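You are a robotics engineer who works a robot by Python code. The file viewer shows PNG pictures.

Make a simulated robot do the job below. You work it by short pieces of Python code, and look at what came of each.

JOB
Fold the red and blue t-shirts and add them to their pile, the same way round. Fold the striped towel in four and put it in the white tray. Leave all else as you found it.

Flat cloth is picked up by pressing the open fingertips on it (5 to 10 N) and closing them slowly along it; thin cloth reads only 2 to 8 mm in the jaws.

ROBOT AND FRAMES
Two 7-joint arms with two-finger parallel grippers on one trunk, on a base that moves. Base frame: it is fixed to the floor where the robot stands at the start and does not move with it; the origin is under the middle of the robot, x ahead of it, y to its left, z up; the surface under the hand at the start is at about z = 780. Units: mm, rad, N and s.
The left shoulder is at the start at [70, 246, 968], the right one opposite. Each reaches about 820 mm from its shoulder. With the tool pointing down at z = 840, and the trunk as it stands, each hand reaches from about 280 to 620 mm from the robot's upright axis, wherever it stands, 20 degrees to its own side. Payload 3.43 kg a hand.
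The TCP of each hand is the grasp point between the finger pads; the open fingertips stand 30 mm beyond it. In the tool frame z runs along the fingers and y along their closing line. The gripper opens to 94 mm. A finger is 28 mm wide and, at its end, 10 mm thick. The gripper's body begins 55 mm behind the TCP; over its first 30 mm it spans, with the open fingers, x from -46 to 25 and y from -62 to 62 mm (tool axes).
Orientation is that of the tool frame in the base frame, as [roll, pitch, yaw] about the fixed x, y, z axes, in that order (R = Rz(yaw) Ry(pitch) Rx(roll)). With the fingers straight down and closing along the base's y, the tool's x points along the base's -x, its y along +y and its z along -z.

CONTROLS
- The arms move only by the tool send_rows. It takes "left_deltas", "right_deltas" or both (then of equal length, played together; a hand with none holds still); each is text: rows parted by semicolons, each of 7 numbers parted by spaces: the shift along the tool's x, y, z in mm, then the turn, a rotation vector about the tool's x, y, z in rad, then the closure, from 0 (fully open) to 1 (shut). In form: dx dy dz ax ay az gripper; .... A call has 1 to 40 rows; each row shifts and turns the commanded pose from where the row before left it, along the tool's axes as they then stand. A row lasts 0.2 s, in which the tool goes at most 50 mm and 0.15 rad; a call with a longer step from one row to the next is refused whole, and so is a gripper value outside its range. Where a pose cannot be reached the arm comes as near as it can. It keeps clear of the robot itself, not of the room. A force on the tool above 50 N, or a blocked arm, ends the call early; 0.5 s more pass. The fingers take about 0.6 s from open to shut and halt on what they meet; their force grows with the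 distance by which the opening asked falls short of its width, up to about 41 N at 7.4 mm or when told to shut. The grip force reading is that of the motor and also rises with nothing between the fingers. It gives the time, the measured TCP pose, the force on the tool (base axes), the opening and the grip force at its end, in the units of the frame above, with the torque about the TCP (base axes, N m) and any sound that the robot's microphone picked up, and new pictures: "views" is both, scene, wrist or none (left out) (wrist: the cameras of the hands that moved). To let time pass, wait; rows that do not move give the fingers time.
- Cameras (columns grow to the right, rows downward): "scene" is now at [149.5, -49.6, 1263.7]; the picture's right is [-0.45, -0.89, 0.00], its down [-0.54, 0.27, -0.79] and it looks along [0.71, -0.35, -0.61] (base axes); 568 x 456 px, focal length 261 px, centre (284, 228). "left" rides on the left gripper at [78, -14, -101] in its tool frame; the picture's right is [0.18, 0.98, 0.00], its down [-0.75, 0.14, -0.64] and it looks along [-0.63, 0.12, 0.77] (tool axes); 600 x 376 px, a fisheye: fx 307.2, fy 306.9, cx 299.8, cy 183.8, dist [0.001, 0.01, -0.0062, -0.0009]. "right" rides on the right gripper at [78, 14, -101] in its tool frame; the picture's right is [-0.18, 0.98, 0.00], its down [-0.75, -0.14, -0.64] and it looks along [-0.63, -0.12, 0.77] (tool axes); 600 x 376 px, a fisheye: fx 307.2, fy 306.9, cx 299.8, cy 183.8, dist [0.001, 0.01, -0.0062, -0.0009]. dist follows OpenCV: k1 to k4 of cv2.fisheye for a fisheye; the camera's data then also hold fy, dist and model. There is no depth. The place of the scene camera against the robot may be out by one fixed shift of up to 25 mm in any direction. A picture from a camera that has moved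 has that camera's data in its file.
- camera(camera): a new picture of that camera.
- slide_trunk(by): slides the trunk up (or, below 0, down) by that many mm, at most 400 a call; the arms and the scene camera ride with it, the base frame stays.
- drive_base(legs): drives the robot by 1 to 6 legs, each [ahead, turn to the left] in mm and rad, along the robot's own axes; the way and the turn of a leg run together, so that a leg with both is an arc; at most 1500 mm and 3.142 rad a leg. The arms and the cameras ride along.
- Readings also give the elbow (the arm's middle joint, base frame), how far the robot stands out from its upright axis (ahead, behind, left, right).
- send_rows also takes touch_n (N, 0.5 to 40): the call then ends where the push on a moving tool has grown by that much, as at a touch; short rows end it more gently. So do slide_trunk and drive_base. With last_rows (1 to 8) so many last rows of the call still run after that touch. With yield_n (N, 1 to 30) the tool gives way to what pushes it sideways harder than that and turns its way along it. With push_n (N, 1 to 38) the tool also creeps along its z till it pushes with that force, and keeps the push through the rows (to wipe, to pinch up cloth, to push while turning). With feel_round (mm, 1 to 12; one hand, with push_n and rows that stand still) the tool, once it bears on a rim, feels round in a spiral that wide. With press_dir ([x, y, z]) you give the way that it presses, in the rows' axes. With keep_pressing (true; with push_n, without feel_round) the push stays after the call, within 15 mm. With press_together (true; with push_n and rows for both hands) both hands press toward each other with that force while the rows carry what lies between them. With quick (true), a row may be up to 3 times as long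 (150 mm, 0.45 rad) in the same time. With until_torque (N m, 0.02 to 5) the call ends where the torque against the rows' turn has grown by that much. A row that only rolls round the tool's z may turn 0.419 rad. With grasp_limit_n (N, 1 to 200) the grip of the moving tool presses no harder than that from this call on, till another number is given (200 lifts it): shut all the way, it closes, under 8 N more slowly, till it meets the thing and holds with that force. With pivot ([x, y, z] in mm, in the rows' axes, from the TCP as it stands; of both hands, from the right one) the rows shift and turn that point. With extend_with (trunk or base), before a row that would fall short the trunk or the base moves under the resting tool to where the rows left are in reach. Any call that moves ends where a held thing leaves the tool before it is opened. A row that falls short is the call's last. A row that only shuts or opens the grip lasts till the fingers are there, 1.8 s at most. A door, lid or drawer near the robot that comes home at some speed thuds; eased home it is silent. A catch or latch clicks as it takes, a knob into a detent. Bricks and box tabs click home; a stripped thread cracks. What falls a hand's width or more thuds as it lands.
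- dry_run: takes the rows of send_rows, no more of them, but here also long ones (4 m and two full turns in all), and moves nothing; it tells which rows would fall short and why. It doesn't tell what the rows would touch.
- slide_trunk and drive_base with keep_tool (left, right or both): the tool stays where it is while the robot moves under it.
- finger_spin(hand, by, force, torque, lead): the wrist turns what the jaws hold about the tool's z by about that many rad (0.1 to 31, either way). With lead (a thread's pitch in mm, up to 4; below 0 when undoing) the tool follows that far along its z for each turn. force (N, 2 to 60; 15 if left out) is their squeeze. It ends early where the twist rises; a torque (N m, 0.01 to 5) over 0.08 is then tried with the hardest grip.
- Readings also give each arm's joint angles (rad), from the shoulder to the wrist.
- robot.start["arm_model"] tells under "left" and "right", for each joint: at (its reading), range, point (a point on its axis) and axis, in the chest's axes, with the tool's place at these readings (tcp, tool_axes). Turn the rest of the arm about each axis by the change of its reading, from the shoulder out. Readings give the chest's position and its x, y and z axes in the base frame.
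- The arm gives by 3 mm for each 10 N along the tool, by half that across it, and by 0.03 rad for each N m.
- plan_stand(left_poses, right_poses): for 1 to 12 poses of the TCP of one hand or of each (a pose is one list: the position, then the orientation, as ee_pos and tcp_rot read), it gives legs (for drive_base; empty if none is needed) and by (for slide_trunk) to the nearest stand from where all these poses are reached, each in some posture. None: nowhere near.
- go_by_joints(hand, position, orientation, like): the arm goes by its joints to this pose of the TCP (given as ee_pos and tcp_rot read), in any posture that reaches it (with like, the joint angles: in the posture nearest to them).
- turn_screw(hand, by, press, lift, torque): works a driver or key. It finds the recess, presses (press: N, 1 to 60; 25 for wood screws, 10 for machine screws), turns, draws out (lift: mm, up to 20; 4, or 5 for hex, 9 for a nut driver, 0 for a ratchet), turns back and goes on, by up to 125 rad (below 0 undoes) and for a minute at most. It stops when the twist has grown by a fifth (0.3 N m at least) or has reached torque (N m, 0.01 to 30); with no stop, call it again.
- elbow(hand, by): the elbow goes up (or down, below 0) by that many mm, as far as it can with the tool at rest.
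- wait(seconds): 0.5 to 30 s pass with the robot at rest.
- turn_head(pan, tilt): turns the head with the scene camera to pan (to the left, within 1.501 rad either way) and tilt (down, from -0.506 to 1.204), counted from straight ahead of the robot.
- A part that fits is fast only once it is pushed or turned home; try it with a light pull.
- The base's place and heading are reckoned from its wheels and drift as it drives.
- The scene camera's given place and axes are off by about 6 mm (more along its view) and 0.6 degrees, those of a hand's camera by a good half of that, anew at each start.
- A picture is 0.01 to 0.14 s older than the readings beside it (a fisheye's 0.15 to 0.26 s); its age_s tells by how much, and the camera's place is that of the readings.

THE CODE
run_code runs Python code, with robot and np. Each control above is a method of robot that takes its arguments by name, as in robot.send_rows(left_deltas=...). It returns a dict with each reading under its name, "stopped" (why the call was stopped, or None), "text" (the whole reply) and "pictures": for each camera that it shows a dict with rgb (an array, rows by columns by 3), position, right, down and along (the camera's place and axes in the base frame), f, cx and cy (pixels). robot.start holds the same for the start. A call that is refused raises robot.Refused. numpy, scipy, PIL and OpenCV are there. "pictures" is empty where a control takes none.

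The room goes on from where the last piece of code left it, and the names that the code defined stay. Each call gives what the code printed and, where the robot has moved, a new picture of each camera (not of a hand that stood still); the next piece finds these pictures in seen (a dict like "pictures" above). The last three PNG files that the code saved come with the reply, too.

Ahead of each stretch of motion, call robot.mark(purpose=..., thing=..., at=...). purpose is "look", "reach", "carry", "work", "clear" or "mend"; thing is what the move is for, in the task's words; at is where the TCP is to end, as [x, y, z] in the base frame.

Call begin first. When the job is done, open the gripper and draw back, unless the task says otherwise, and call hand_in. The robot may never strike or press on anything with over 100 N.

Request:
begin()

```text
The code runs in /workdir/runs/start0.
clock: 0.0
left_ee_pos: [494.5, 221.3, 1019.3]
left_tcp_rot: [-3.14, 0.002, -3.14]
left_contact_force: [0.0, 0.0, 0.0]
left_ft_torque: [0.0, 0.0, 0.0]
left_gripper_width: 94.1
left_finger_force: 0.0
left_joint angles: [2.644, 0.607, 0.784, 1.548, -0.126, -1.953, 1.241]
left_elbow: [208.0, 394.0, 1177.0]
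right_ee_pos: [390.5, -164.1, 994.8]
right_tcp_rot: [-3.138, 0.0, 3.14]
right_contact_force: [0.0, 0.0, 0.0]
right_ft_torque: [0.0, 0.0, 0.0]
right_gripper_width: 94.1
right_finger_force: 0.0
right_joint angles: [2.635, 0.784, 1.045, 1.972, -0.182, -1.951, 1.635]
right_elbow: [191.0, -432.0, 1156.0]
trunk travel left (down, up): [-548.0, 292.0]
robot x, y, heading: [3.3, -4.4, 0.002]
stands out: [550.0, 270.0, 470.0, 510.0]
chest position: [0.1, -0.0, 967.9]
chest axes: [[1.0, 0.0, -0.0001], [0.0, 1.0, 0.0], [0.0001, 0.0, 1.0]]
head pan, tilt: [-0.463, 0.654]
at 0 s; pictures: scene, right, left
```

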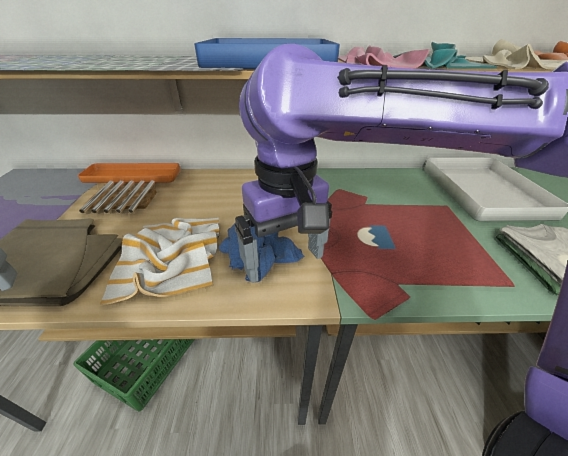

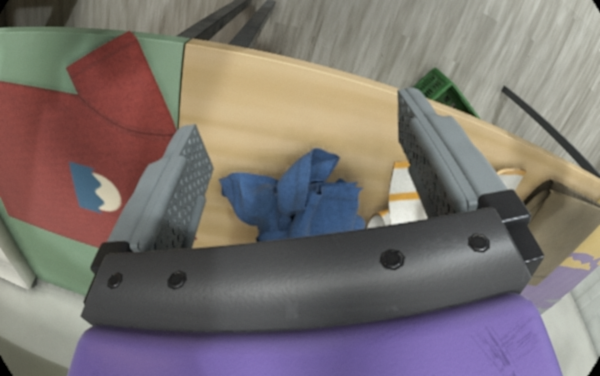

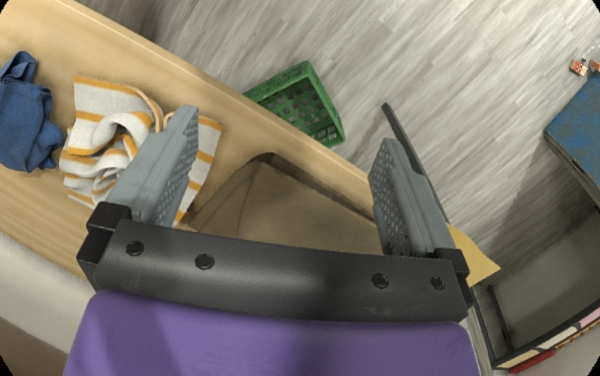

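```python
import numpy as np, cv2, os
from PIL import Image
print(os.getcwd())
print(robot.start.keys())
for k,v in robot.start['pictures'].items():
    print(k,{a:(b if a!='rgb' else b.shape) for a,b in v.items()})
print(robot.start['arm_model'])
def save(pic,name,scale=2,crop=None):
    im=pic['rgb'] if isinstance(pic,dict) else pic
    if crop: im=im[crop[1]:crop[3],crop[0]:crop[2]]
    im=cv2.resize(np.asarray(im,dtype=np.uint8),None,fx=scale,fy=scale,interpolation=cv2.INTER_CUBIC)
    Image.fromarray(im).save(name)
save(robot.start['pictures']['scene'],'s0.png',2.5)
```

```text
/workdir/runs/start0
dict_keys(['stopped', 'text', 'clock', 'left_ee_pos', 'left_tcp_rot', 'left_contact_force', 'left_ft_torque', 'left_gripper_width', 'left_finger_force', 'left_joint angles', 'left_elbow', 'right_ee_pos', 'right_tcp_rot', 'right_contact_force', 'right_ft_torque', 'right_gripper_width', 'right_finger_force', 'right_joint angles', 'right_elbow', 'trunk travel left (down, up)', 'robot x, y, heading', 'stands out', 'chest position', 'chest axes', 'head pan, tilt', 'pictures', 'arm_model'])
scene {'position': array([ 149.5,  -49.6, 1263.7]), 'right': array([-0.4469, -0.8946,  0.    ]), 'down': array([-0.5448,  0.2721, -0.7932]), 'along': array([ 0.7096, -0.3545, -0.609 ]), 'f': 261.3, 'cx': 284.0, 'cy': 228.0, 'age_s': 0.038, 'rgb': (456, 568, 3)}
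right {'position': array([ 312.8, -148.9, 1097.2]), 'right': array([ 0.1864,  0.9824, -0.0036]), 'down': array([ 0.7536, -0.1405,  0.6422]), 'along': array([ 0.6303, -0.1224, -0.7666]), 'f': 307.2, 'cx': 299.8, 'cy': 183.8, 'fy': 306.9, 'dist': array([ 0.001 ,  0.01  , -0.0062, -0.0009]), 'model': 'fisheye', 'age_s': 0.235, 'rgb': (376, 600, 3)}
left {'position': array([ 417.8,  206.9, 1120. ]), 'right': array([-0.1843,  0.9828, -0.0035]), 'down': array([0.7531, 0.1435, 0.642 ]), 'along': array([ 0.6316,  0.1158, -0.7666]), 'f': 307.2, 'cx': 299.8, 'cy': 183.8, 'fy': 306.9, 'dist': array([ 0.001 ,  0.01  , -0.0062, -0.0009]), 'model': 'fisheye', 'age_s': 0.2, 'rgb': (376, 600, 3)}
{'left': {'at': [2.6433, 0.60668, 0.78418, 1.54793, -0.12636, -1.95302, 1.24163], 'range': [[-1.15192, 2.96706], [-0.40143, 2.56563], [-2.56563, 2.56563], [0.03491, 2.51327], [-2.86234, 2.86234], [-2.86234, 2.86234], [-3.00197, 3.00197]], 'point': [[69.9, 177.1, 0.1], [69.9, 246.3, 0.1], [104.0, 295.8, 62.8], [207.7, 394.2, 209.5], [306.9, 350.8, 234.3], [494.1, 221.8, 241.6], [494.1, 221.7, 186.6]], 'axis': [[0.0, -1.0, 0.0], [-0.8785, 0.0, 0.4778], [-0.3925, -0.5702, -0.7217], [0.4276, 0.5816, -0.6921], [-0.823, 0.5671, -0.032], [-0.8198, -0.2796, 0.4998], [-0.0013, 0.0025, 1.0]], 'slides': [False, False, False, False, False, False, False], 'tcp': [494.3, 221.3, 51.6], 'tool_axes': [[-1.0, -0.0011, -0.0013], [-0.0011, 1.0, -0.0025], [0.0013, -0.0025, -1.0]]}, 'right': {'at': [2.63492, 0.78313, 1.04615, 1.9717, -0.18221, -1.95128, 1.63555], 'range': [[-1.15192, 2.96706], [-0.40143, 2.56563], [-2.56563, 2.56563], [0.03491, 2.51327], [-2.86234, 2.86234], [-2.86234, 2.86234], [-3.00197, 3.00197]], 'point': [[69.9, -177.1, 0.1], [69.9, -246.3, 0.1], [99.8, -307.6, 53.9], [191.2, -432.4, 188.1], [267.1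, -354.6, 211.2], [390.3, -163.5, 217.1], [390.3, -163.7, 162.1]], 'axis': [[0.0, -1.0, 0.0], [0.8744, 0.0, -0.4852], [0.3438, -0.7055, 0.6197], [-0.5853, 0.355, 0.7289], [0.5418, 0.8401, 0.026], [0.8641, 0.0535, -0.5004], [-0.0001, -0.0027, -1.0]], 'slides': [False, False, False, False, False, False, False], 'tcp': [390.3, -164.1, 27.1], 'tool_axes': [[-1.0, 0.0014, 0.0001], [0.0014, 1.0, -0.0027], [-0.0001, -0.0027, -1.0]]}}
at 0 s; pictures: s0.png
```

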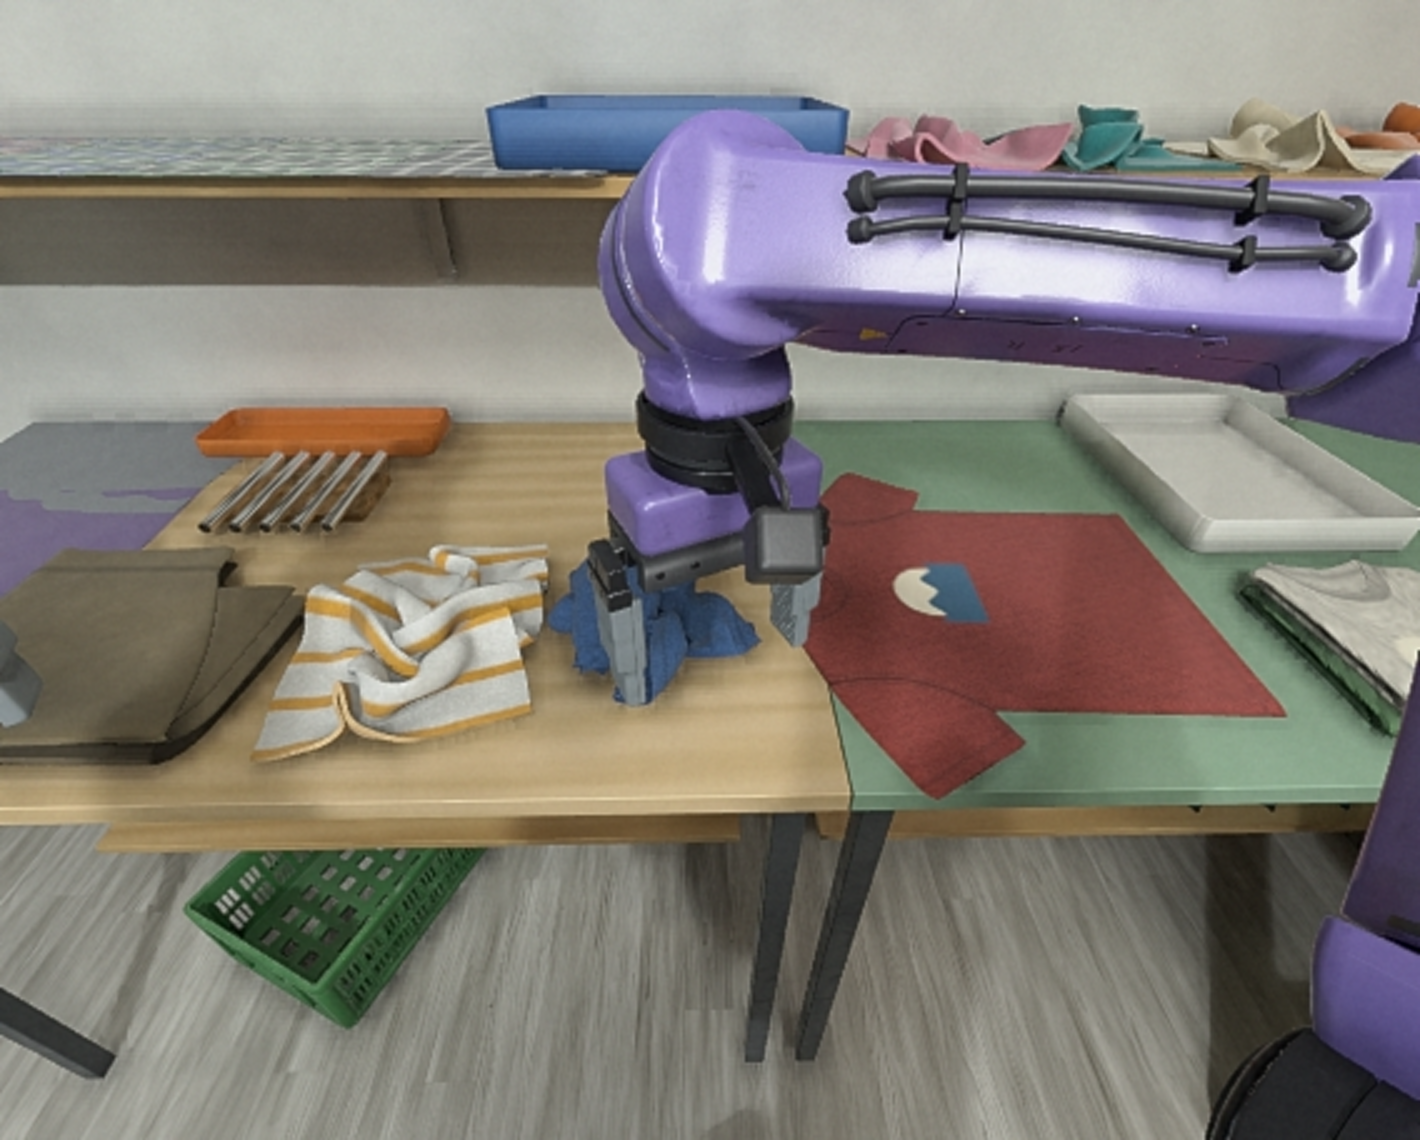

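```python
from scipy.spatial.transform import Rotation as Rot
def ray(pic,u,v):
    if pic.get('model')=='fisheye':
        K=np.array([[pic['f'],0,pic['cx']],[0,pic['fy'],pic['cy']],[0,0,1.]])
        p=cv2.fisheye.undistortPoints(np.array([[[u,v]]],float),K,np.array(pic['dist'],float))[0,0]
        x,y=p
    else:
        x=(u-pic['cx'])/pic['f']; y=(v-pic['cy'])/pic['f']
    d=x*np.array(pic['right'])+y*np.array(pic['down'])+np.array(pic['along'])
    return d/np.linalg.norm(d)
def hit(pic,u,v,z=780):
    d=ray(pic,u,v); o=np.array(pic['position'],float)
    return o+d*(z-o[2])/d[2]
def proj(pic,P):
    P=np.asarray(P,float); Q=P-np.array(pic['position'])
    X=Q@np.array(pic['right']);Y=Q@np.array(pic['down']);Z=Q@np.array(pic['along'])
    if pic.get('model')=='fisheye':
        r=np.hypot(X,Y)+1e-9; th=np.arctan2(r,Z); k=pic['dist']
        td=th*(1+k[0]*th**2+k[1]*th**4+k[2]*th**6+k[3]*th**8)
        u=pic['cx']+pic['f']*td*X/r; v=pic['cy']+pic['fy']*td*Y/r
        bad=th>1.3
    else:
        bad=Z<1
        Z=np.where(bad,1,Z)
        u=pic['cx']+pic['f']*X/Z; v=pic['cy']+pic['f']*Y/Z
    return np.where(bad,-1e3,u),np.where(bad,-1e3,v)
TH=-0.463
def T2B(p):
    c,s=np.cos(TH),np.sin(TH); p=np.asarray(p,float); q=p.copy()
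    q[...,0]=c*p[...,0]-s*p[...,1]; q[...,1]=s*p[...,0]+c*p[...,1]; return q
def B2T(p):
    c,s=np.cos(-TH),np.sin(-TH); p=np.asarray(p,float); q=p.copy()
    q[...,0]=c*p[...,0]-s*p[...,1]; q[...,1]=s*p[...,0]+c*p[...,1]; return q
def ortho(pic,name,xr=(250,1000),yr=(-1100,700),z=780,res=1.25,grid=100,pts=None):
    # table frame: picture up = +X, picture left = +Y
    xs=np.arange(xr[1],xr[0],-res); ys=np.arange(yr[1],yr[0],-res)
    YY,XX=np.meshgrid(ys,xs)
    P=T2B(np.stack([XX,YY,np.full_like(XX,z,dtype=float)],-1))
    u,v=proj(pic,P)
    im=cv2.remap(np.asarray(pic['rgb'],np.uint8),u.astype(np.float32),v.astype(np.float32),cv2.INTER_CUBIC)
    raw=im.copy()
    if grid:
        ov=im.copy()
        for x in range(int(np.ceil(xr[0]/grid))*grid,xr[1]+1,grid):
            r=int(round((xr[1]-x)/res)); cv2.line(ov,(0,r),(im.shape[1],r),(0,255,255),1)
        for y in range(int(np.ceil(yr[0]/grid))*grid,yr[1]+1,grid):
            c=int(round((yr[1]-y)/res)); cv2.line(ov,(c,0),(c,im.shape[0]),(0,255,255),1)
        im=cv2.addWeighted(im,0.7,ov,0.3,0)
        for x in range(int(np.ceil(xr[0]/grid))*grid,xr[1]+1,grid):
            r=int(round((xr[1]-x)/res)); cv2.putText(im,str(x),(2,r-2),0,0.45,(255,255,0),1)
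        for y in range(int(np.ceil(yr[0]/grid))*grid,yr[1]+1,grid):
            c=int(round((yr[1]-y)/res)); cv2.putText(im,str(y),(c+2,12),0,0.45,(255,255,0),1)
    if pts is not None:
        for p in pts:
            cv2.circle(im,(int(round((yr[1]-p[1])/res)),int(round((xr[1]-p[0])/res))),4,(0,255,0),1)
    if name: Image.fromarray(im).save(name)
    return raw
P0=robot.start['pictures']['scene']
ortho(P0,'o0.png')
robot.mark(purpose='look',thing='pile of t-shirts and white tray',at=[390.5,-164.1,994.8])
r=robot.turn_head(pan=-1.15,tilt=0.7)
print(r['text'])
P1=r['pictures']['scene']
save(P1,'s1.png',2.5)
ortho(P1,'o1.png',yr=(-1500,300))
```

```text
clock: 1.5
left_ee_pos: [494.5, 221.3, 1019.3]
left_tcp_rot: [-3.14, 0.002, -3.14]
left_contact_force: [-0.2, -0.2, 0.2]
left_ft_torque: [0.03, -0.03, 0.0]
left_gripper_width: 94.1
left_finger_force: 0.0
left_joint angles: [2.644, 0.607, 0.784, 1.548, -0.126, -1.953, 1.241]
left_elbow: [208.0, 394.0, 1177.0]
right_ee_pos: [390.5, -164.1, 994.8]
right_tcp_rot: [-3.138, 0.0, 3.14]
right_contact_force: [0.1, -0.2, -0.2]
right_ft_torque: [0.03, 0.01, 0.0]
right_gripper_width: 94.1
right_finger_force: 0.2
right_joint angles: [2.635, 0.784, 1.045, 1.972, -0.182, -1.951, 1.635]
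right_elbow: [191.0, -432.0, 1156.0]
trunk travel left (down, up): [-548.0, 292.0]
robot x, y, heading: [3.3, -4.4, 0.002]
stands out: [550.0, 270.0, 470.0, 510.0]
chest position: [0.1, -0.0, 967.9]
chest axes: [[1.0, 0.0, -0.0001], [0.0, 1.0, 0.0], [0.0001, 0.0, 1.0]]
head pan, tilt: [-1.15, 0.7]
at 1 s; pictures: scene, o0.png, s1.png, o1.png
```

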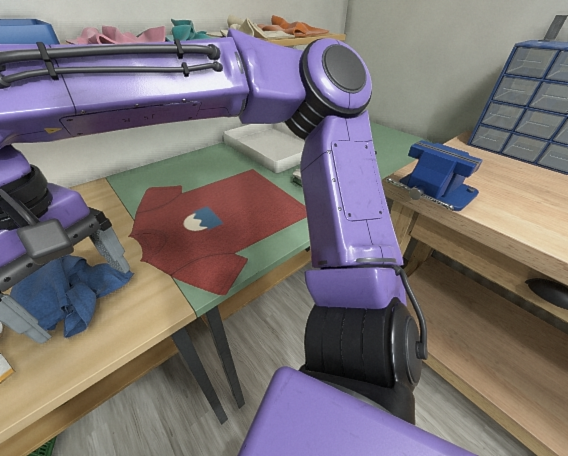

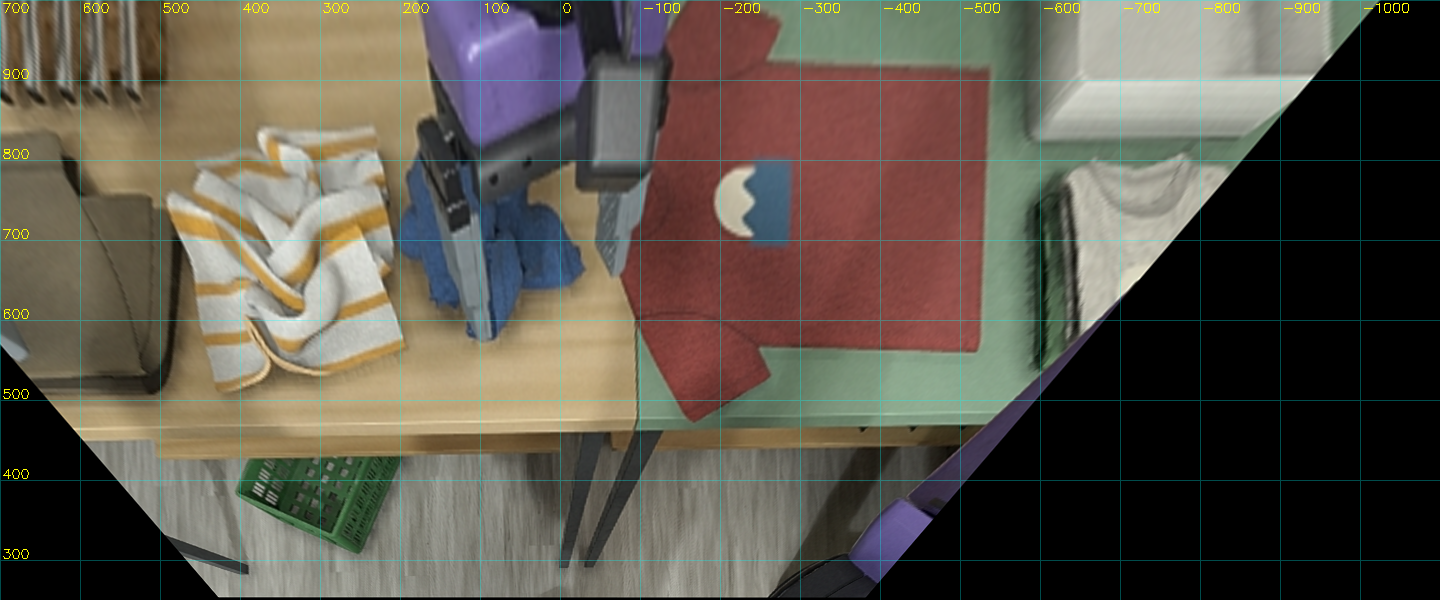

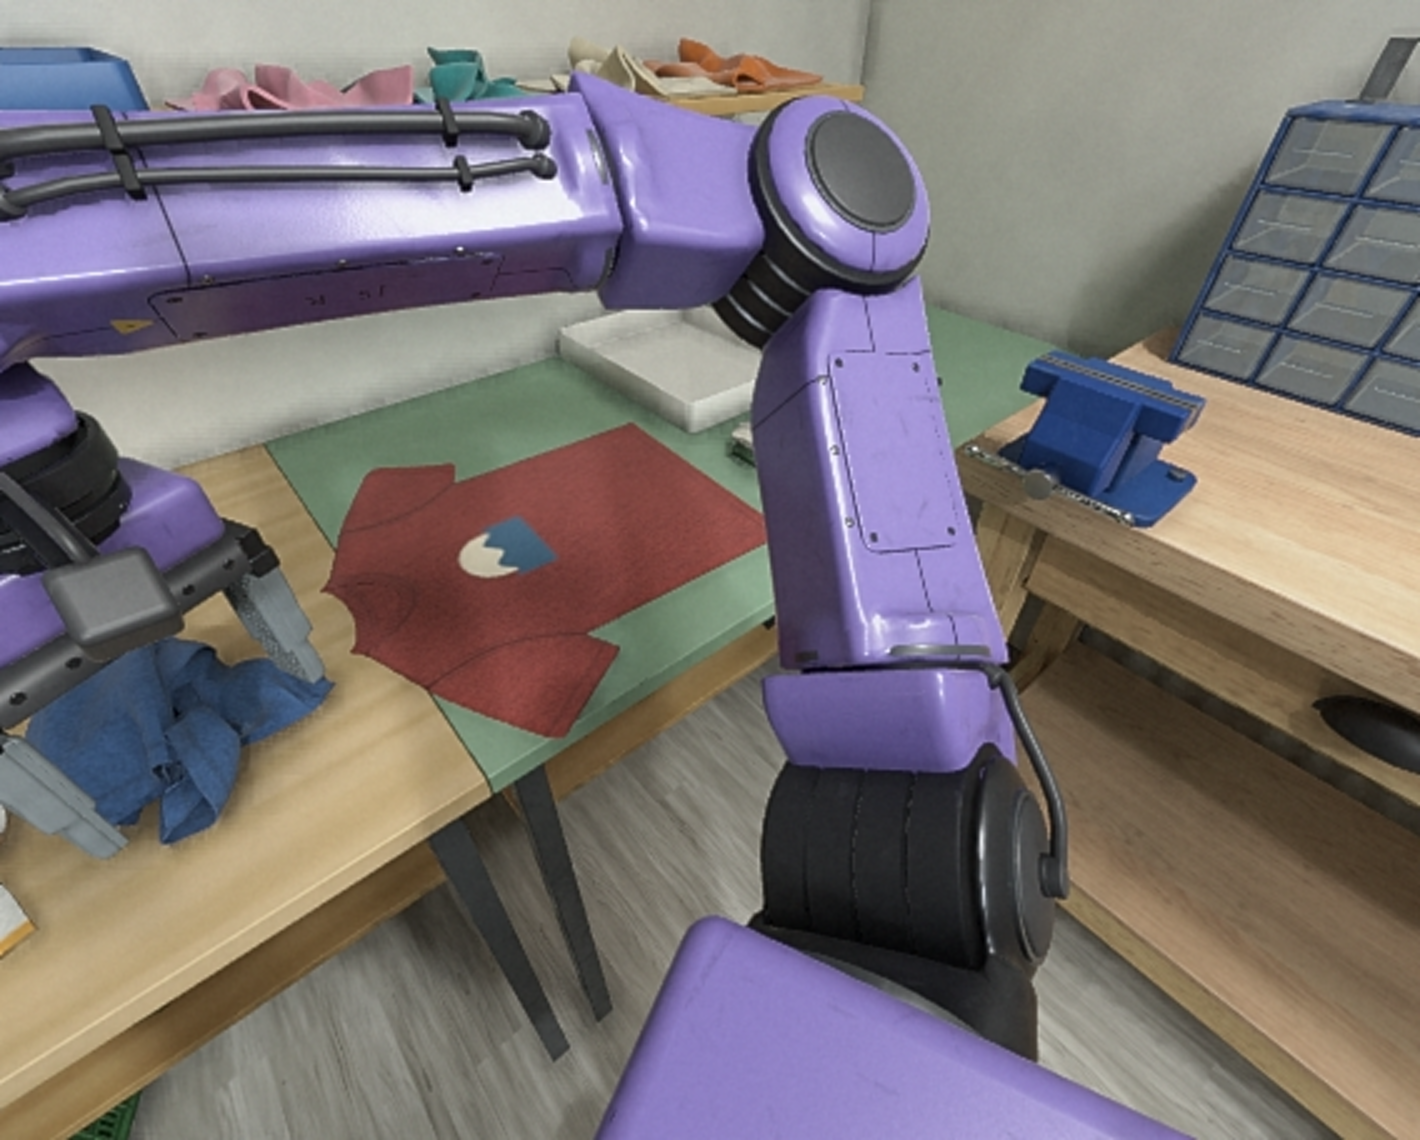

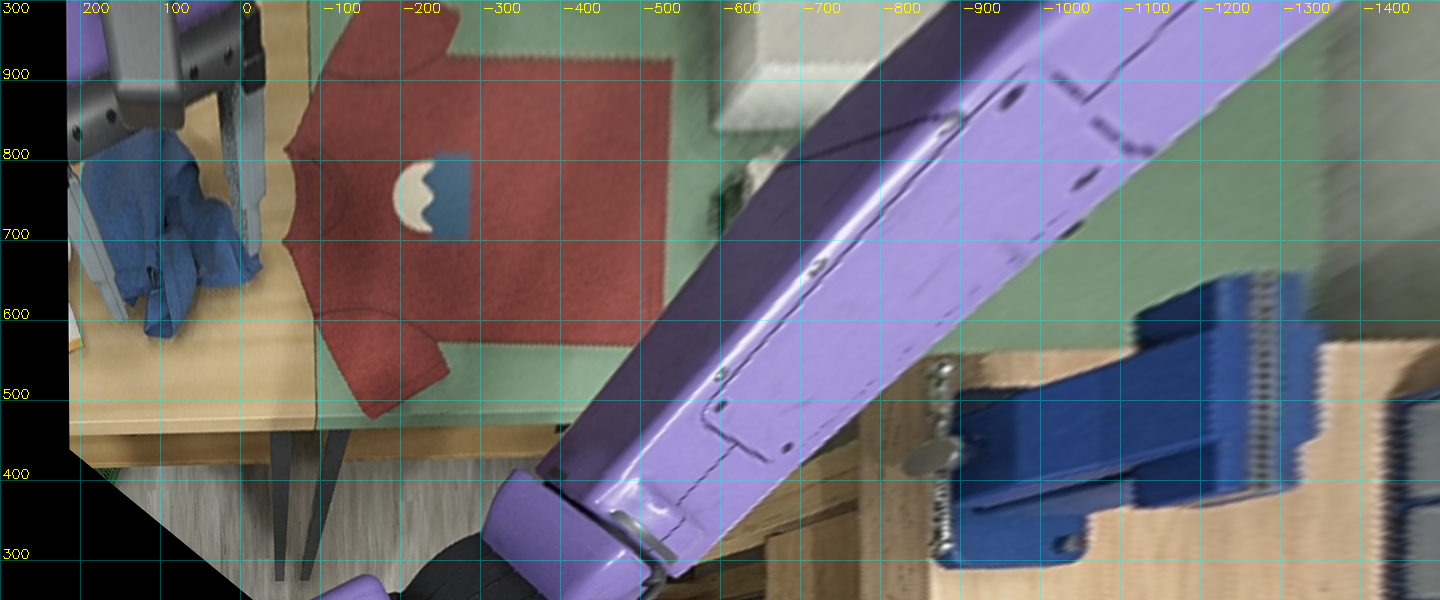

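```python
robot.mark(purpose='look',thing='floor in front of the table',at=[390.5,-164.1,994.8])
r=robot.turn_head(pan=-0.2,tilt=1.2)
P2=r['pictures']['scene']
print({a:b for a,b in P2.items() if a!='rgb'})
save(P2,'s2.png',2.5)
save(P0,'s0c.png',8,crop=(470,190,568,310))
```

```text
{'position': array([ 116. ,  -13.3, 1213.9]), 'right': array([-0.1988, -0.98  ,  0.    ]), 'down': array([-0.9131,  0.1852, -0.3632]), 'along': array([ 0.356 , -0.0722, -0.9317]), 'f': 261.3, 'cx': 284.0, 'cy': 228.0, 'age_s': 0.019}
at 3 s; pictures: scene, s2.png, s0c.png
```

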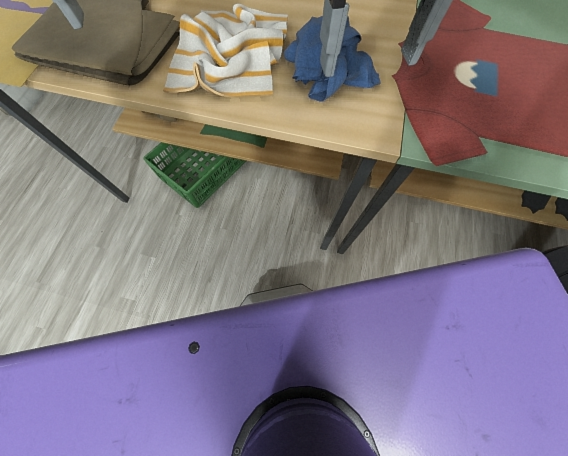

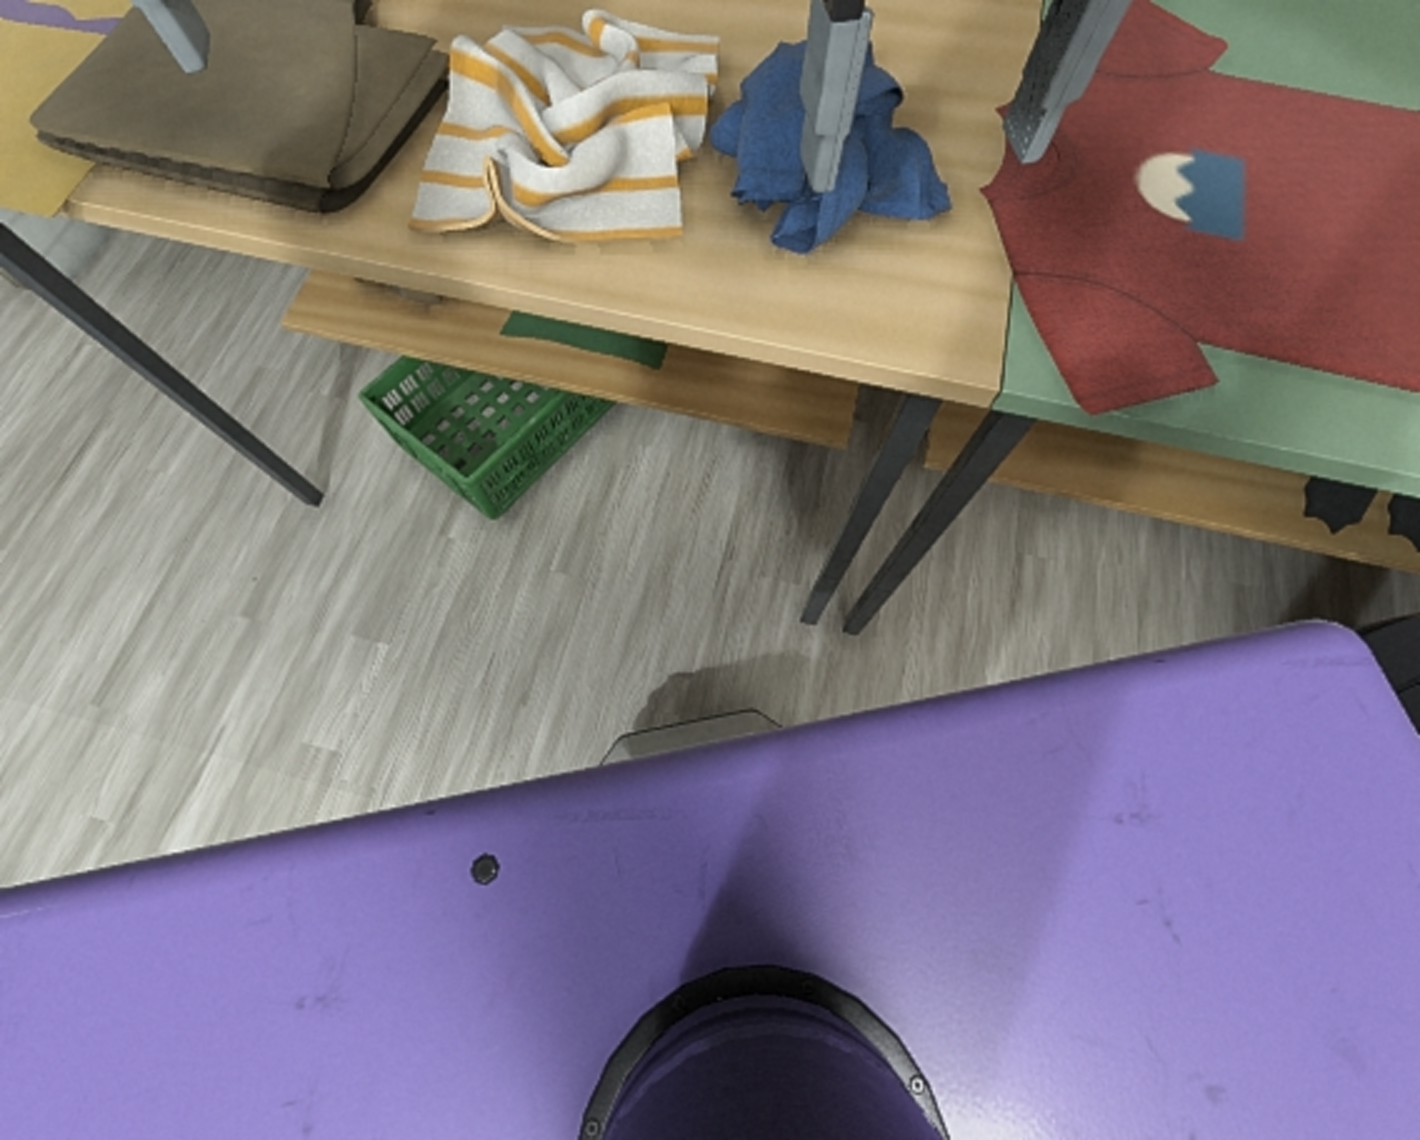

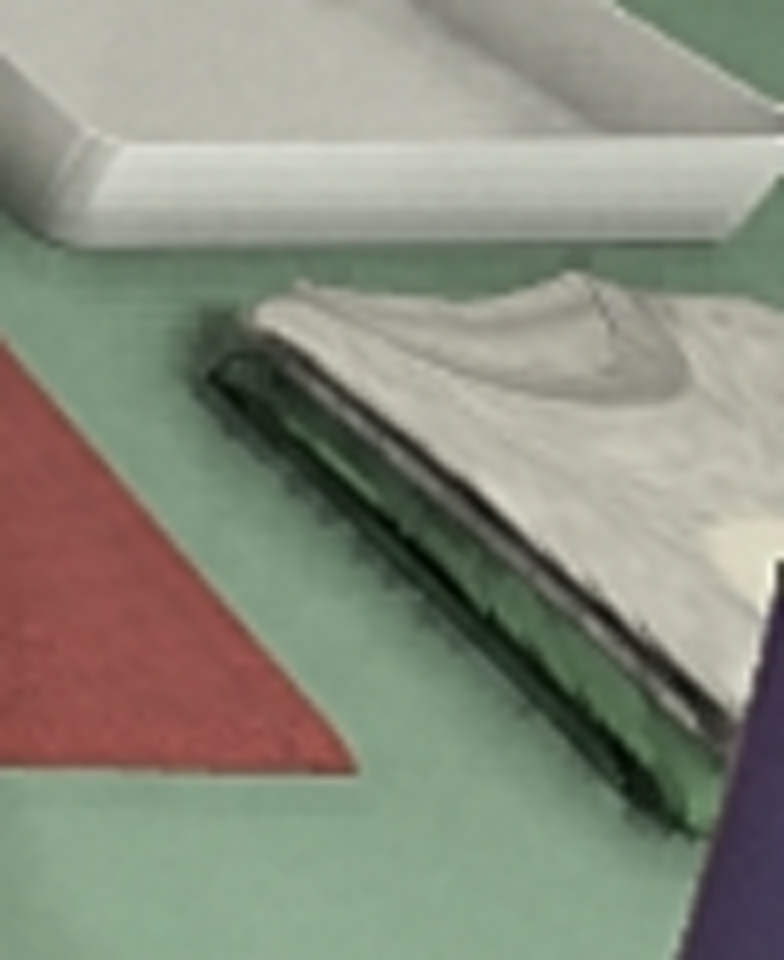

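```python
np.set_printoptions(precision=1,suppress=True,linewidth=160)
def H(pic,u,v,z,s=2.5): return B2T(hit(pic,u/s-0.5+0.5/s,v/s-0.5+0.5/s,z))
print('legs',H(P2,810,625,0),H(P2,852,635,0),H(P2,318,505,0), 'crate',H(P2,495,518,0))
print('legs P0',H(P0,755,1062,0),H(P0,805,1062,0),H(P0,105,1078,0))
print('legs P1',H(P1,562,1058,0),H(P1,603,1020,0))
for z in (0,100,200,300): print('base front',z,T2B(H(P2,620,737,z)),T2B(H(P2,757,711,z)))
def tri(obs):
    A=np.zeros((3,3));b=np.zeros(3)
    for pic,u,v in obs:
        d=ray(pic,u,v);o=np.array(pic['position']);M=np.eye(3)-np.outer(d,d);A+=M;b+=M@o
    p=np.linalg.solve(A,b)
    return B2T(p),[float(np.linalg.norm(np.cross(p-pic['position'],ray(pic,u,v)))) for pic,u,v in obs]
R0=robot.start['pictures']['right'];L0=robot.start['pictures']['left']
print('sleeve tip',tri([(P0,937/2.5-.3,799/2.5-.3),(R0,132,32),(P2,1092/2.5-.3,414/2.5-.3)]))
print('sleeve2',tri([(P0,1026/2.5-.3,743/2.5-.3),(R0,66,68),(P2,1219/2.5-.3,381/2.5-.3)]))
print('shelf corner under table',tri([(P0,738/2.5-.3,842/2.5-.3),(P2,848/2.5-.3,447/2.5-.3)]),tri([(P0,95/2.5-.3,852/2.5-.3),(P2,282/2.5-.3,325/2.5-.3)]))
for z in (780,850,900,950): print('bench',z,H(P1,975,440,z),H(P1,1419,680,z),H(P1,1175,328,z))
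print('bench leg', H(P2,1290,615,0), H(P0,1215,830,0))
print('table back', H(P0,800,421,780),H(P0,470,421,780))
print('tray bottom', H(P0,1190,551,780),H(P0,1402,550,780),H(P0,1062,425,780))
for z in (820,830,840): print('tray rim',z,H(P0,1202,518,z),H(P0,1419,515,z),H(P0,1068,395,z),H(P0,1230,393,z))
for z in (1050,1100,1150): print('wall shelf',z,H(P0,300,177,z))
```

```text
legs [507.9 -51.5   0. ] [ 509.3 -133.5    0. ] [496.4 988.3   0. ] crate [563.9 622.2   0. ]
legs P0 [507.4 -48.8   0. ] [ 507.3 -129.     0. ] [486.7 978.9   0. ]
legs P1 [506.6 -51.3   0. ] [ 509.4 -129.3    0. ]
base front 0 [295.3 118.4   0. ] [ 291.4 -135.7    0. ]
base front 100 [280.5 107.5 100. ] [ 276.9 -125.6  100. ]
base front 200 [265.7  96.7 200. ] [ 262.5 -115.5  200. ]
base front 300 [251.   85.8 300. ] [ 248.  -105.5  300. ]
sleeve tip (array([ 429.7, -139. ,  837.4]), [6.127131192424214, 9.338070797466834, 4.032323005799081])
sleeve2 (array([ 479.5, -224. ,  836. ]), [6.6254954293067705, 9.922342273360131, 3.6018748407264893])
shelf corner under table (array([648.7, -17.3, 407. ]), [1.4705498395612564, 1.470549839561175]) (array([626.6, 856.8, 421.7]), [0.3815755470073279, 0.38157554700736257])
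bench 780 [ 552.9 -904.9  780. ] [  17.6 -825.2  780. ] [  562.8 -1626.6   780. ]
bench 850 [ 490.9 -779.4  850. ] [  33.8 -711.4  850. ] [  499.3 -1395.6   850. ]
bench 900 [ 446.6 -689.7  900. ] [  45.5 -630.   900. ] [  454.  -1230.6   900. ]
bench 950 [ 402.3 -600.1  950. ] [  57.1 -548.7  950. ] [  408.7 -1065.6   950. ]
bench leg [ 770.1 -947.9    0. ] [  910.1 -1033.8     0. ]
table back [1212.1 -132.6  780. ] [1212.3  439.4  780. ]
tray bottom [ 826.8 -584.4  780. ] [ 828.9 -854.6  780. ] [1196.  -579.9  780. ]
tray rim 820 [ 841.6 -590.1  820. ] [ 848.4 -866.5  820. ] [1229.2 -591.3  820. ] [1237.8 -875.   820. ]
tray rim 830 [ 826.2 -576.3  830. ] [ 832.8 -846.5  830. ] [1205.  -577.5  830. ] [1213.4 -854.7  830. ]
tray rim 840 [ 810.7 -562.5  840. ] [ 817.2 -826.5  840. ] [1180.8 -563.6  840. ] [1189.1 -834.5  840. ]
wall shelf 1050 [2050.5 1048.4 1050. ]
wall shelf 1100 [1607.2  808.4 1100. ]
wall shelf 1150 [1163.9  568.3 1150. ]
at 3 s; pictures: none, as the robot has not moved
```

```python
AM=robot.start['arm_model']
def fk(hand,q):
    m=AM[hand]; R=np.eye(3); t=np.zeros(3); pts=[]; axs=[]
    for i in range(7):
        a=np.array(m['axis'][i],float);a/=np.linalg.norm(a); p=np.array(m['point'][i],float)
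        pts.append(R@p+t); axs.append(R@a)
        Ri=Rot.from_rotvec(a*(q[i]-m['at'][i])).as_matrix()
        t=t+R@(p-Ri@p); R=R@Ri
    return R@np.array(m['tcp'])+t, R@np.array(m['tool_axes']).T, np.array(pts), np.array(axs)
def ik(hand,p,Rm,q0=None,it=150):
    m=AM[hand]; q=np.array(m['at'] if q0 is None else q0,float); rg=np.array(m['range'])
    for k in range(it):
        P,R,pts,axs=fk(hand,q)
        e=np.r_[p-P,200*Rot.from_matrix(Rm@R.T).as_rotvec()]
        if np.linalg.norm(e)<0.3: break
        J=np.vstack([np.cross(axs,P-pts).T,200*axs.T])
        dq=J.T@np.linalg.solve(J@J.T+100*np.eye(6),e)
        dq*=min(1,0.3/np.abs(dq).max())
        q=np.clip(q+dq,rg[:,0]+0.03,rg[:,1]-0.03)
    return q,np.linalg.norm(e),pts
RD=np.array([[-1,0,0],[0,1,0],[0,0,-1.]])
def Rz(a): return Rot.from_rotvec([0,0,a]).as_matrix()
def Ry(a): return Rot.from_rotvec([0,a,0]).as_matrix()
def Rx(a): return Rot.from_rotvec([a,0,0]).as_matrix()
for yaw in (0,-1.57,1.57):
  for x in (300,400,500,600,650,680):
    q,e,pts=ik('left',np.array([x,200,810-968.]),Rz(yaw)@RD)
    print(yaw,x,np.round(q,2).tolist(),round(e,1),pts[3])
a=ortho(R0,'oR.png',xr=(400,1050),yr=(-700,500),res=1)
a=ortho(L0,'oL.png',xr=(400,1050),yr=(-300,900),res=1)
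a=ortho(P2,'oP.png',xr=(400,1050),yr=(-700,500),res=1)
```

```text
0 300 [2.76, 1.01, 0.54, 2.48, -0.79, -1.41, 1.59] 40.1 [155.9 482.7 146.5]
0 400 [2.53, 0.82, 0.65, 2.21, -0.75, -1.36, 1.38] 0.1 [210.1 446.8 157.7]
0 500 [2.32, 0.66, 0.73, 1.81, -0.65, -1.39, 1.19] 0.0 [262.3 407.  147.9]
0 600 [2.09, 0.45, 0.81, 1.3, -0.52, -1.5, 1.01] 0.0 [313.9 354.1 116.6]
0 650 [1.95, 0.31, 0.85, 0.95, -0.44, -1.61, 0.9] 0.1 [339.1 314.4  87.4]
0 680 [1.83, 0.18, 0.88, 0.62, -0.36, -1.73, 0.83] 0.2 [353.7 276.4  57. ]
-1.57 300 [2.36, 1.21, 0.93, 2.48, -0.82, -1.7, 0.21] 36.6 [171.  508.2  76.8]
-1.57 400 [2.18, 1.01, 1.03, 2.21, -0.83, -1.66, 0.02] 0.1 [221.5 478.9  87.5]
-1.57 500 [2.03, 0.82, 1.11, 1.81, -0.79, -1.67, -0.17] 0.0 [270.7 439.7  83.6]
-1.57 600 [1.88, 0.57, 1.19, 1.3, -0.73, -1.73, -0.38] 0.0 [319.2 380.7  67.1]
-1.57 650 [1.79, 0.4, 1.22, 0.95, -0.69, -1.79, -0.52] 0.1 [342.7 333.8  51.7]
-1.57 680 [1.73, 0.24, 1.24, 0.62, -0.65, -1.85, -0.64] 0.1 [355.8 287.3  36.1]
1.57 300 [2.94, 0.78, 0.38, 2.48, -0.71, -1.17, 2.96] 42.9 [140.  443.2 202.7]
1.57 400 [2.78, 0.44, 0.34, 2.21, -0.46, -0.98, 2.56] 0.0 [190.1 360.2 239.5]
1.57 500 [2.54, 0.35, 0.38, 1.81, -0.33, -1.09, 2.42] 0.0 [249.8 334.2 211.4]
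1.57 600 [2.26, 0.23, 0.43, 1.3, -0.17, -1.3, 2.31] 0.0 [306.5 300.6 160.6]
1.57 650 [2.08, 0.15, 0.46, 0.95, -0.07, -1.47, 2.28] 0.1 [334.5 277.3 117.4]
1.57 680 [1.92, 0.08, 0.48, 0.62, 0.0, -1.64, 2.27] 0.0 [351.4 255.4  73.6]
at 3 s; pictures: oR.png, oL.png, oP.png
```

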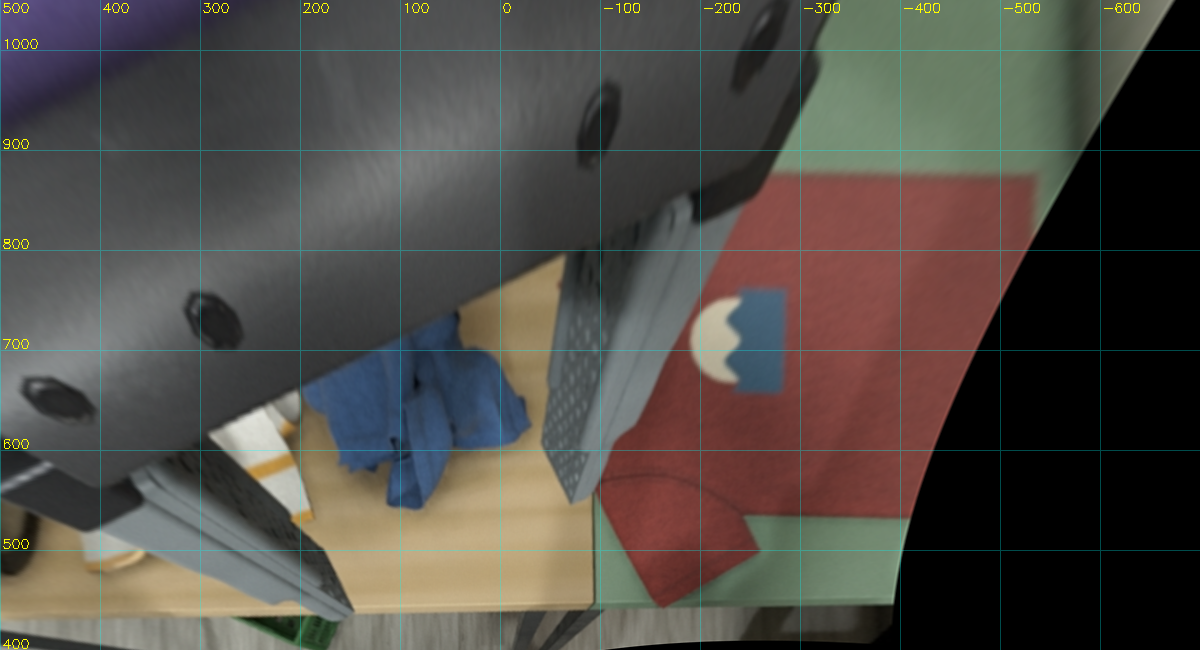

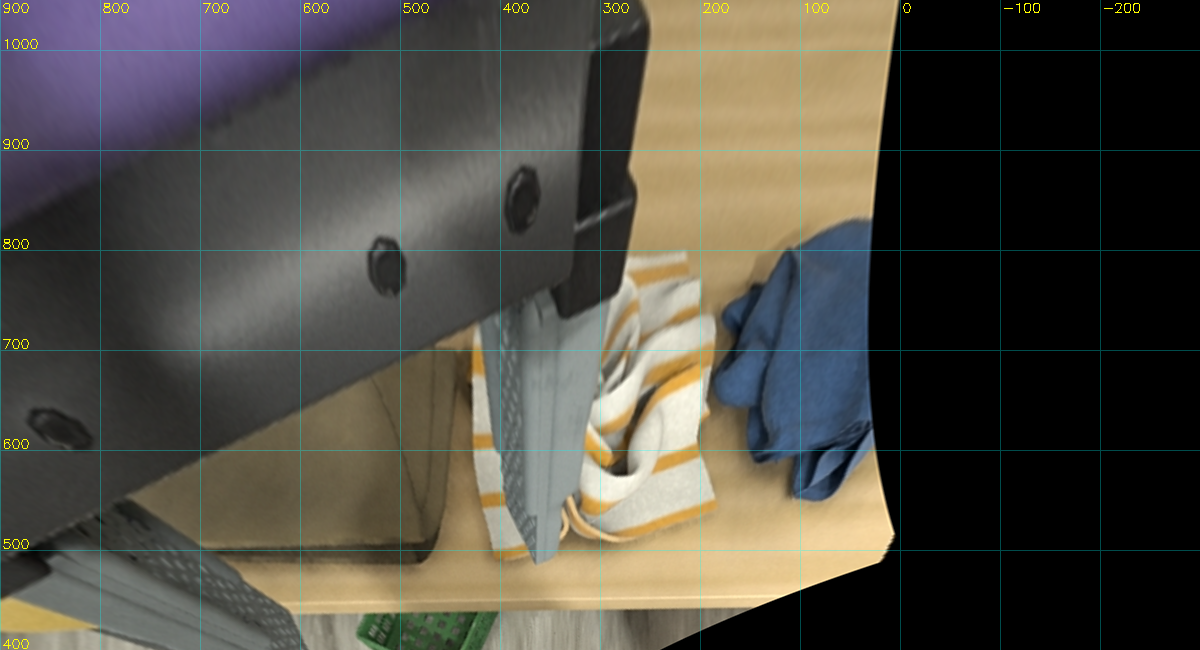

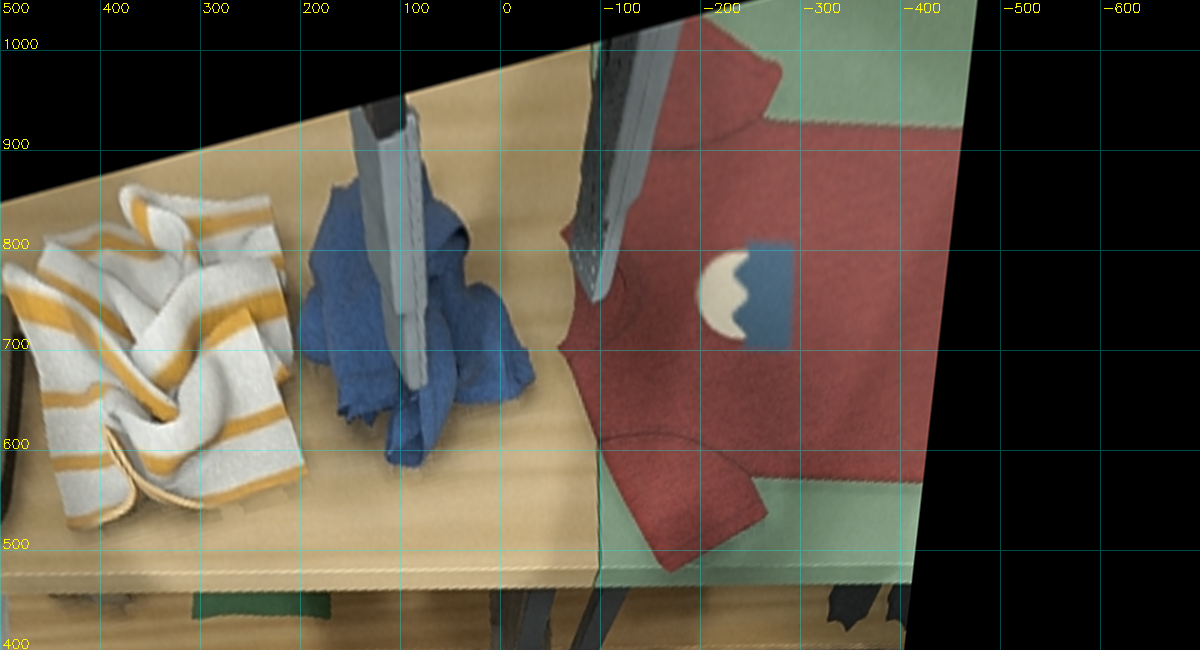

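```python
S=dict(robot.start)
def pose(r,h):
    return np.array(r[h+'_ee_pos'],float), Rot.from_euler('xyz',r[h+'_tcp_rot']).as_matrix()
def tile(pic,c,half=30,sc=8,pts=None):
    u0,v0=int(c[0])-half,int(c[1])-half
    M=np.array([[sc,0,-u0*sc],[0,sc,-v0*sc]],float)
    im=cv2.warpAffine(np.asarray(pic['rgb'],np.uint8),M,(2*half*sc,2*half*sc),flags=cv2.INTER_CUBIC)
    for k in range(0,2*half):
        if (u0+k)%10==0: cv2.line(im,(k*sc,0),(k*sc,8),(255,255,0),1); cv2.putText(im,str(u0+k),(k*sc-12,20),0,0.4,(255,255,0),1)
        if (v0+k)%10==0: cv2.line(im,(0,k*sc),(8,k*sc),(255,255,0),1); cv2.putText(im,str(v0+k),(10,k*sc+4),0,0.4,(255,255,0),1)
    if pts is not None:
        for u,v in pts: cv2.circle(im,(int((u-u0)*sc),int((v-v0)*sc)),3,(0,255,0),-1)
    return im
def tips(r,h,side):
    p,R=pose(r,h); w=r[h+'_gripper_width']/2
    return np.array([p+R@np.array([x,side*(w+y),30]) for x in(-14,14) for y in (0,10)])
ts=[]
for pic,h,sd in [(P0,'right',1),(P0,'right',-1),(P1,'right',1),(P1,'right',-1),(P2,'right',1),(P2,'right',-1),(P2,'left',-1),(R0,'right',1),(R0,'right',-1)]:
    u,v=proj(pic,tips(S,h,sd)); print(h,sd,u.mean().round(1),v.mean().round(1))
    ts.append(tile(pic,(u.mean(),v.mean()),pts=zip(u,v),half=28))
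Image.fromarray(np.vstack([np.hstack(ts[i:i+3]) for i in (0,3,6)])).save('t.png')
```

```text
right 1 248.0 290.1
right -1 310.4 266.4
right 1 46.2 353.4
right -1 124.3 284.2
right 1 316.8 89.8
right -1 393.6 78.0
left -1 83.2 46.1
right 1 401.4 119.6
right -1 204.0 151.3
at 3 s; pictures: t.png
```

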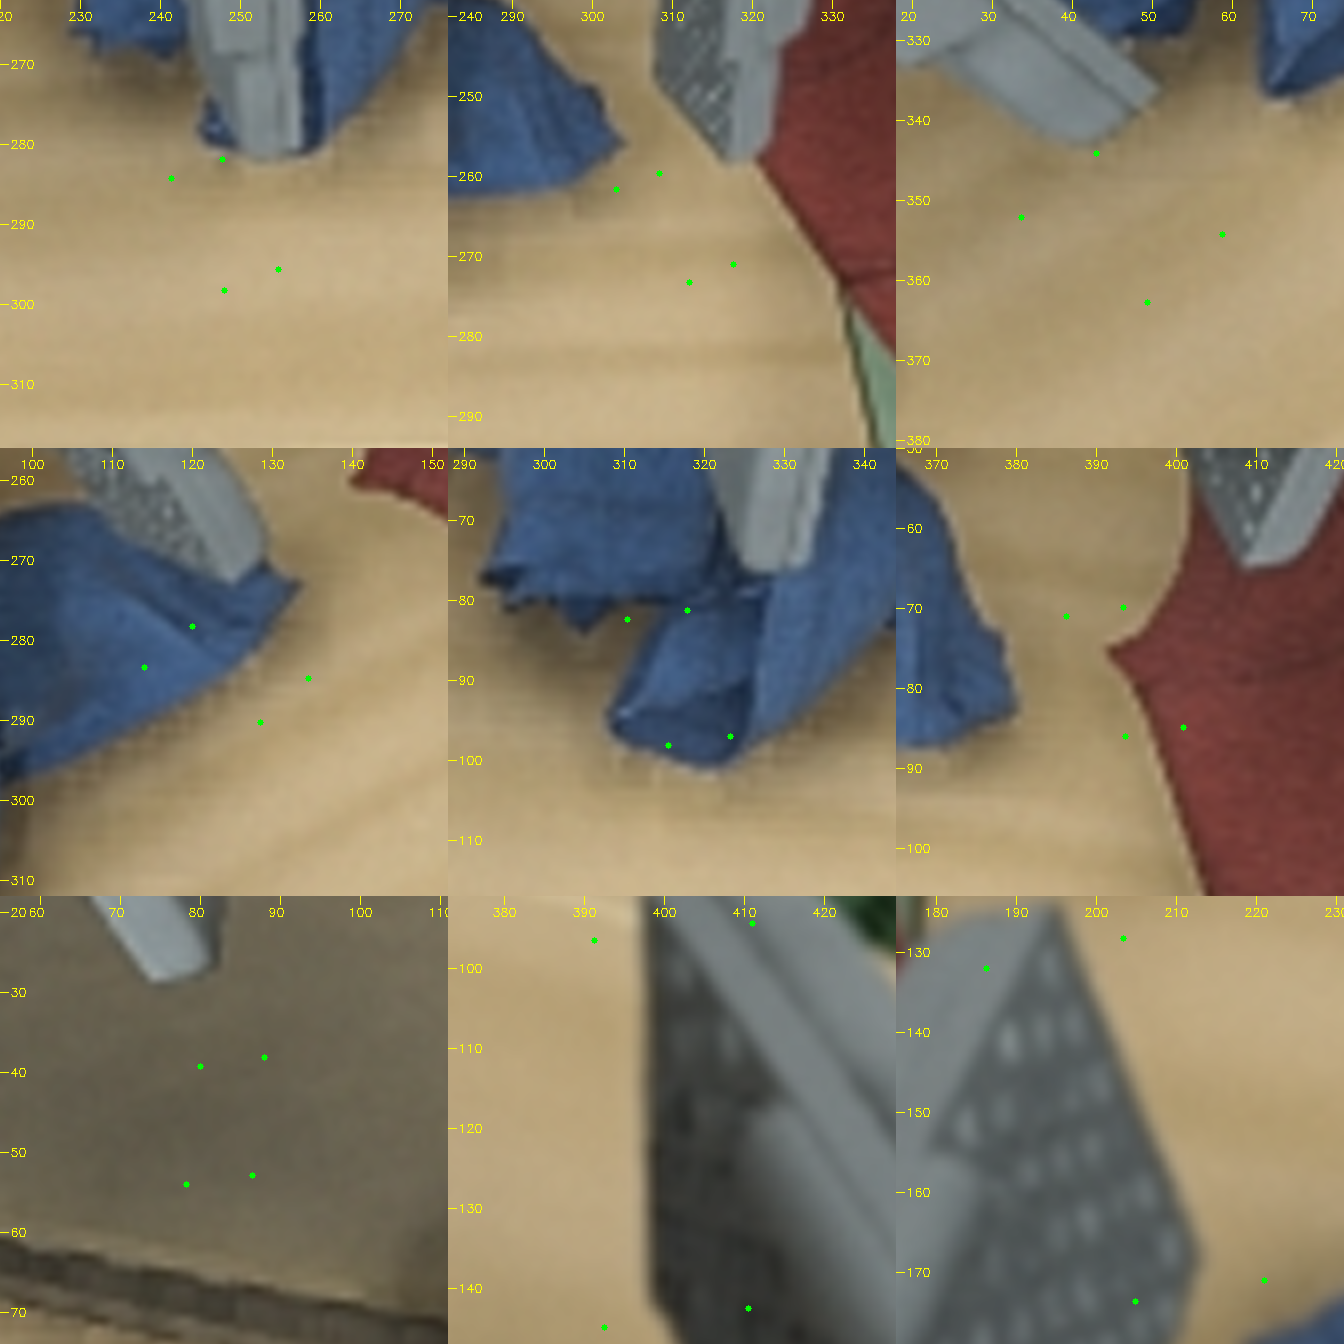

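```python
feat={'slv2':((536,-267),(498,-260)),'tip':((481,-170),(445,-165)),'prA':((700,-291),(658,-283)),'prB':((807,-294),(760,-287)),'hemF':((915,-540),(875,-537)),'seam':((484,-98),(450,-95)),'towel':((577,195),(533,188))}
rows=[]
for k,(a,b) in feat.items():
    ts=[]
    for pic,c in ((P0,a),(P1,a),(P2,a),(R0,b)):
        u,v=proj(pic,T2B([c[0],c[1],780.]))
        ts.append(tile(pic,(u,v),half=15,sc=10))
    rows.append(np.hstack(ts))
Image.fromarray(np.vstack(rows[:4])).save('t1.png')
u,v=proj(L0,T2B([543,185,780.]))
rows.append(np.hstack([tile(L0,(u,v),half=15,sc=10)]+[np.zeros((300,300,3),np.uint8)]*3))
Image.fromarray(np.vstack(rows[4:])).save('t2.png')
```

```text
at 3 s; pictures: t1.png, t2.png
```

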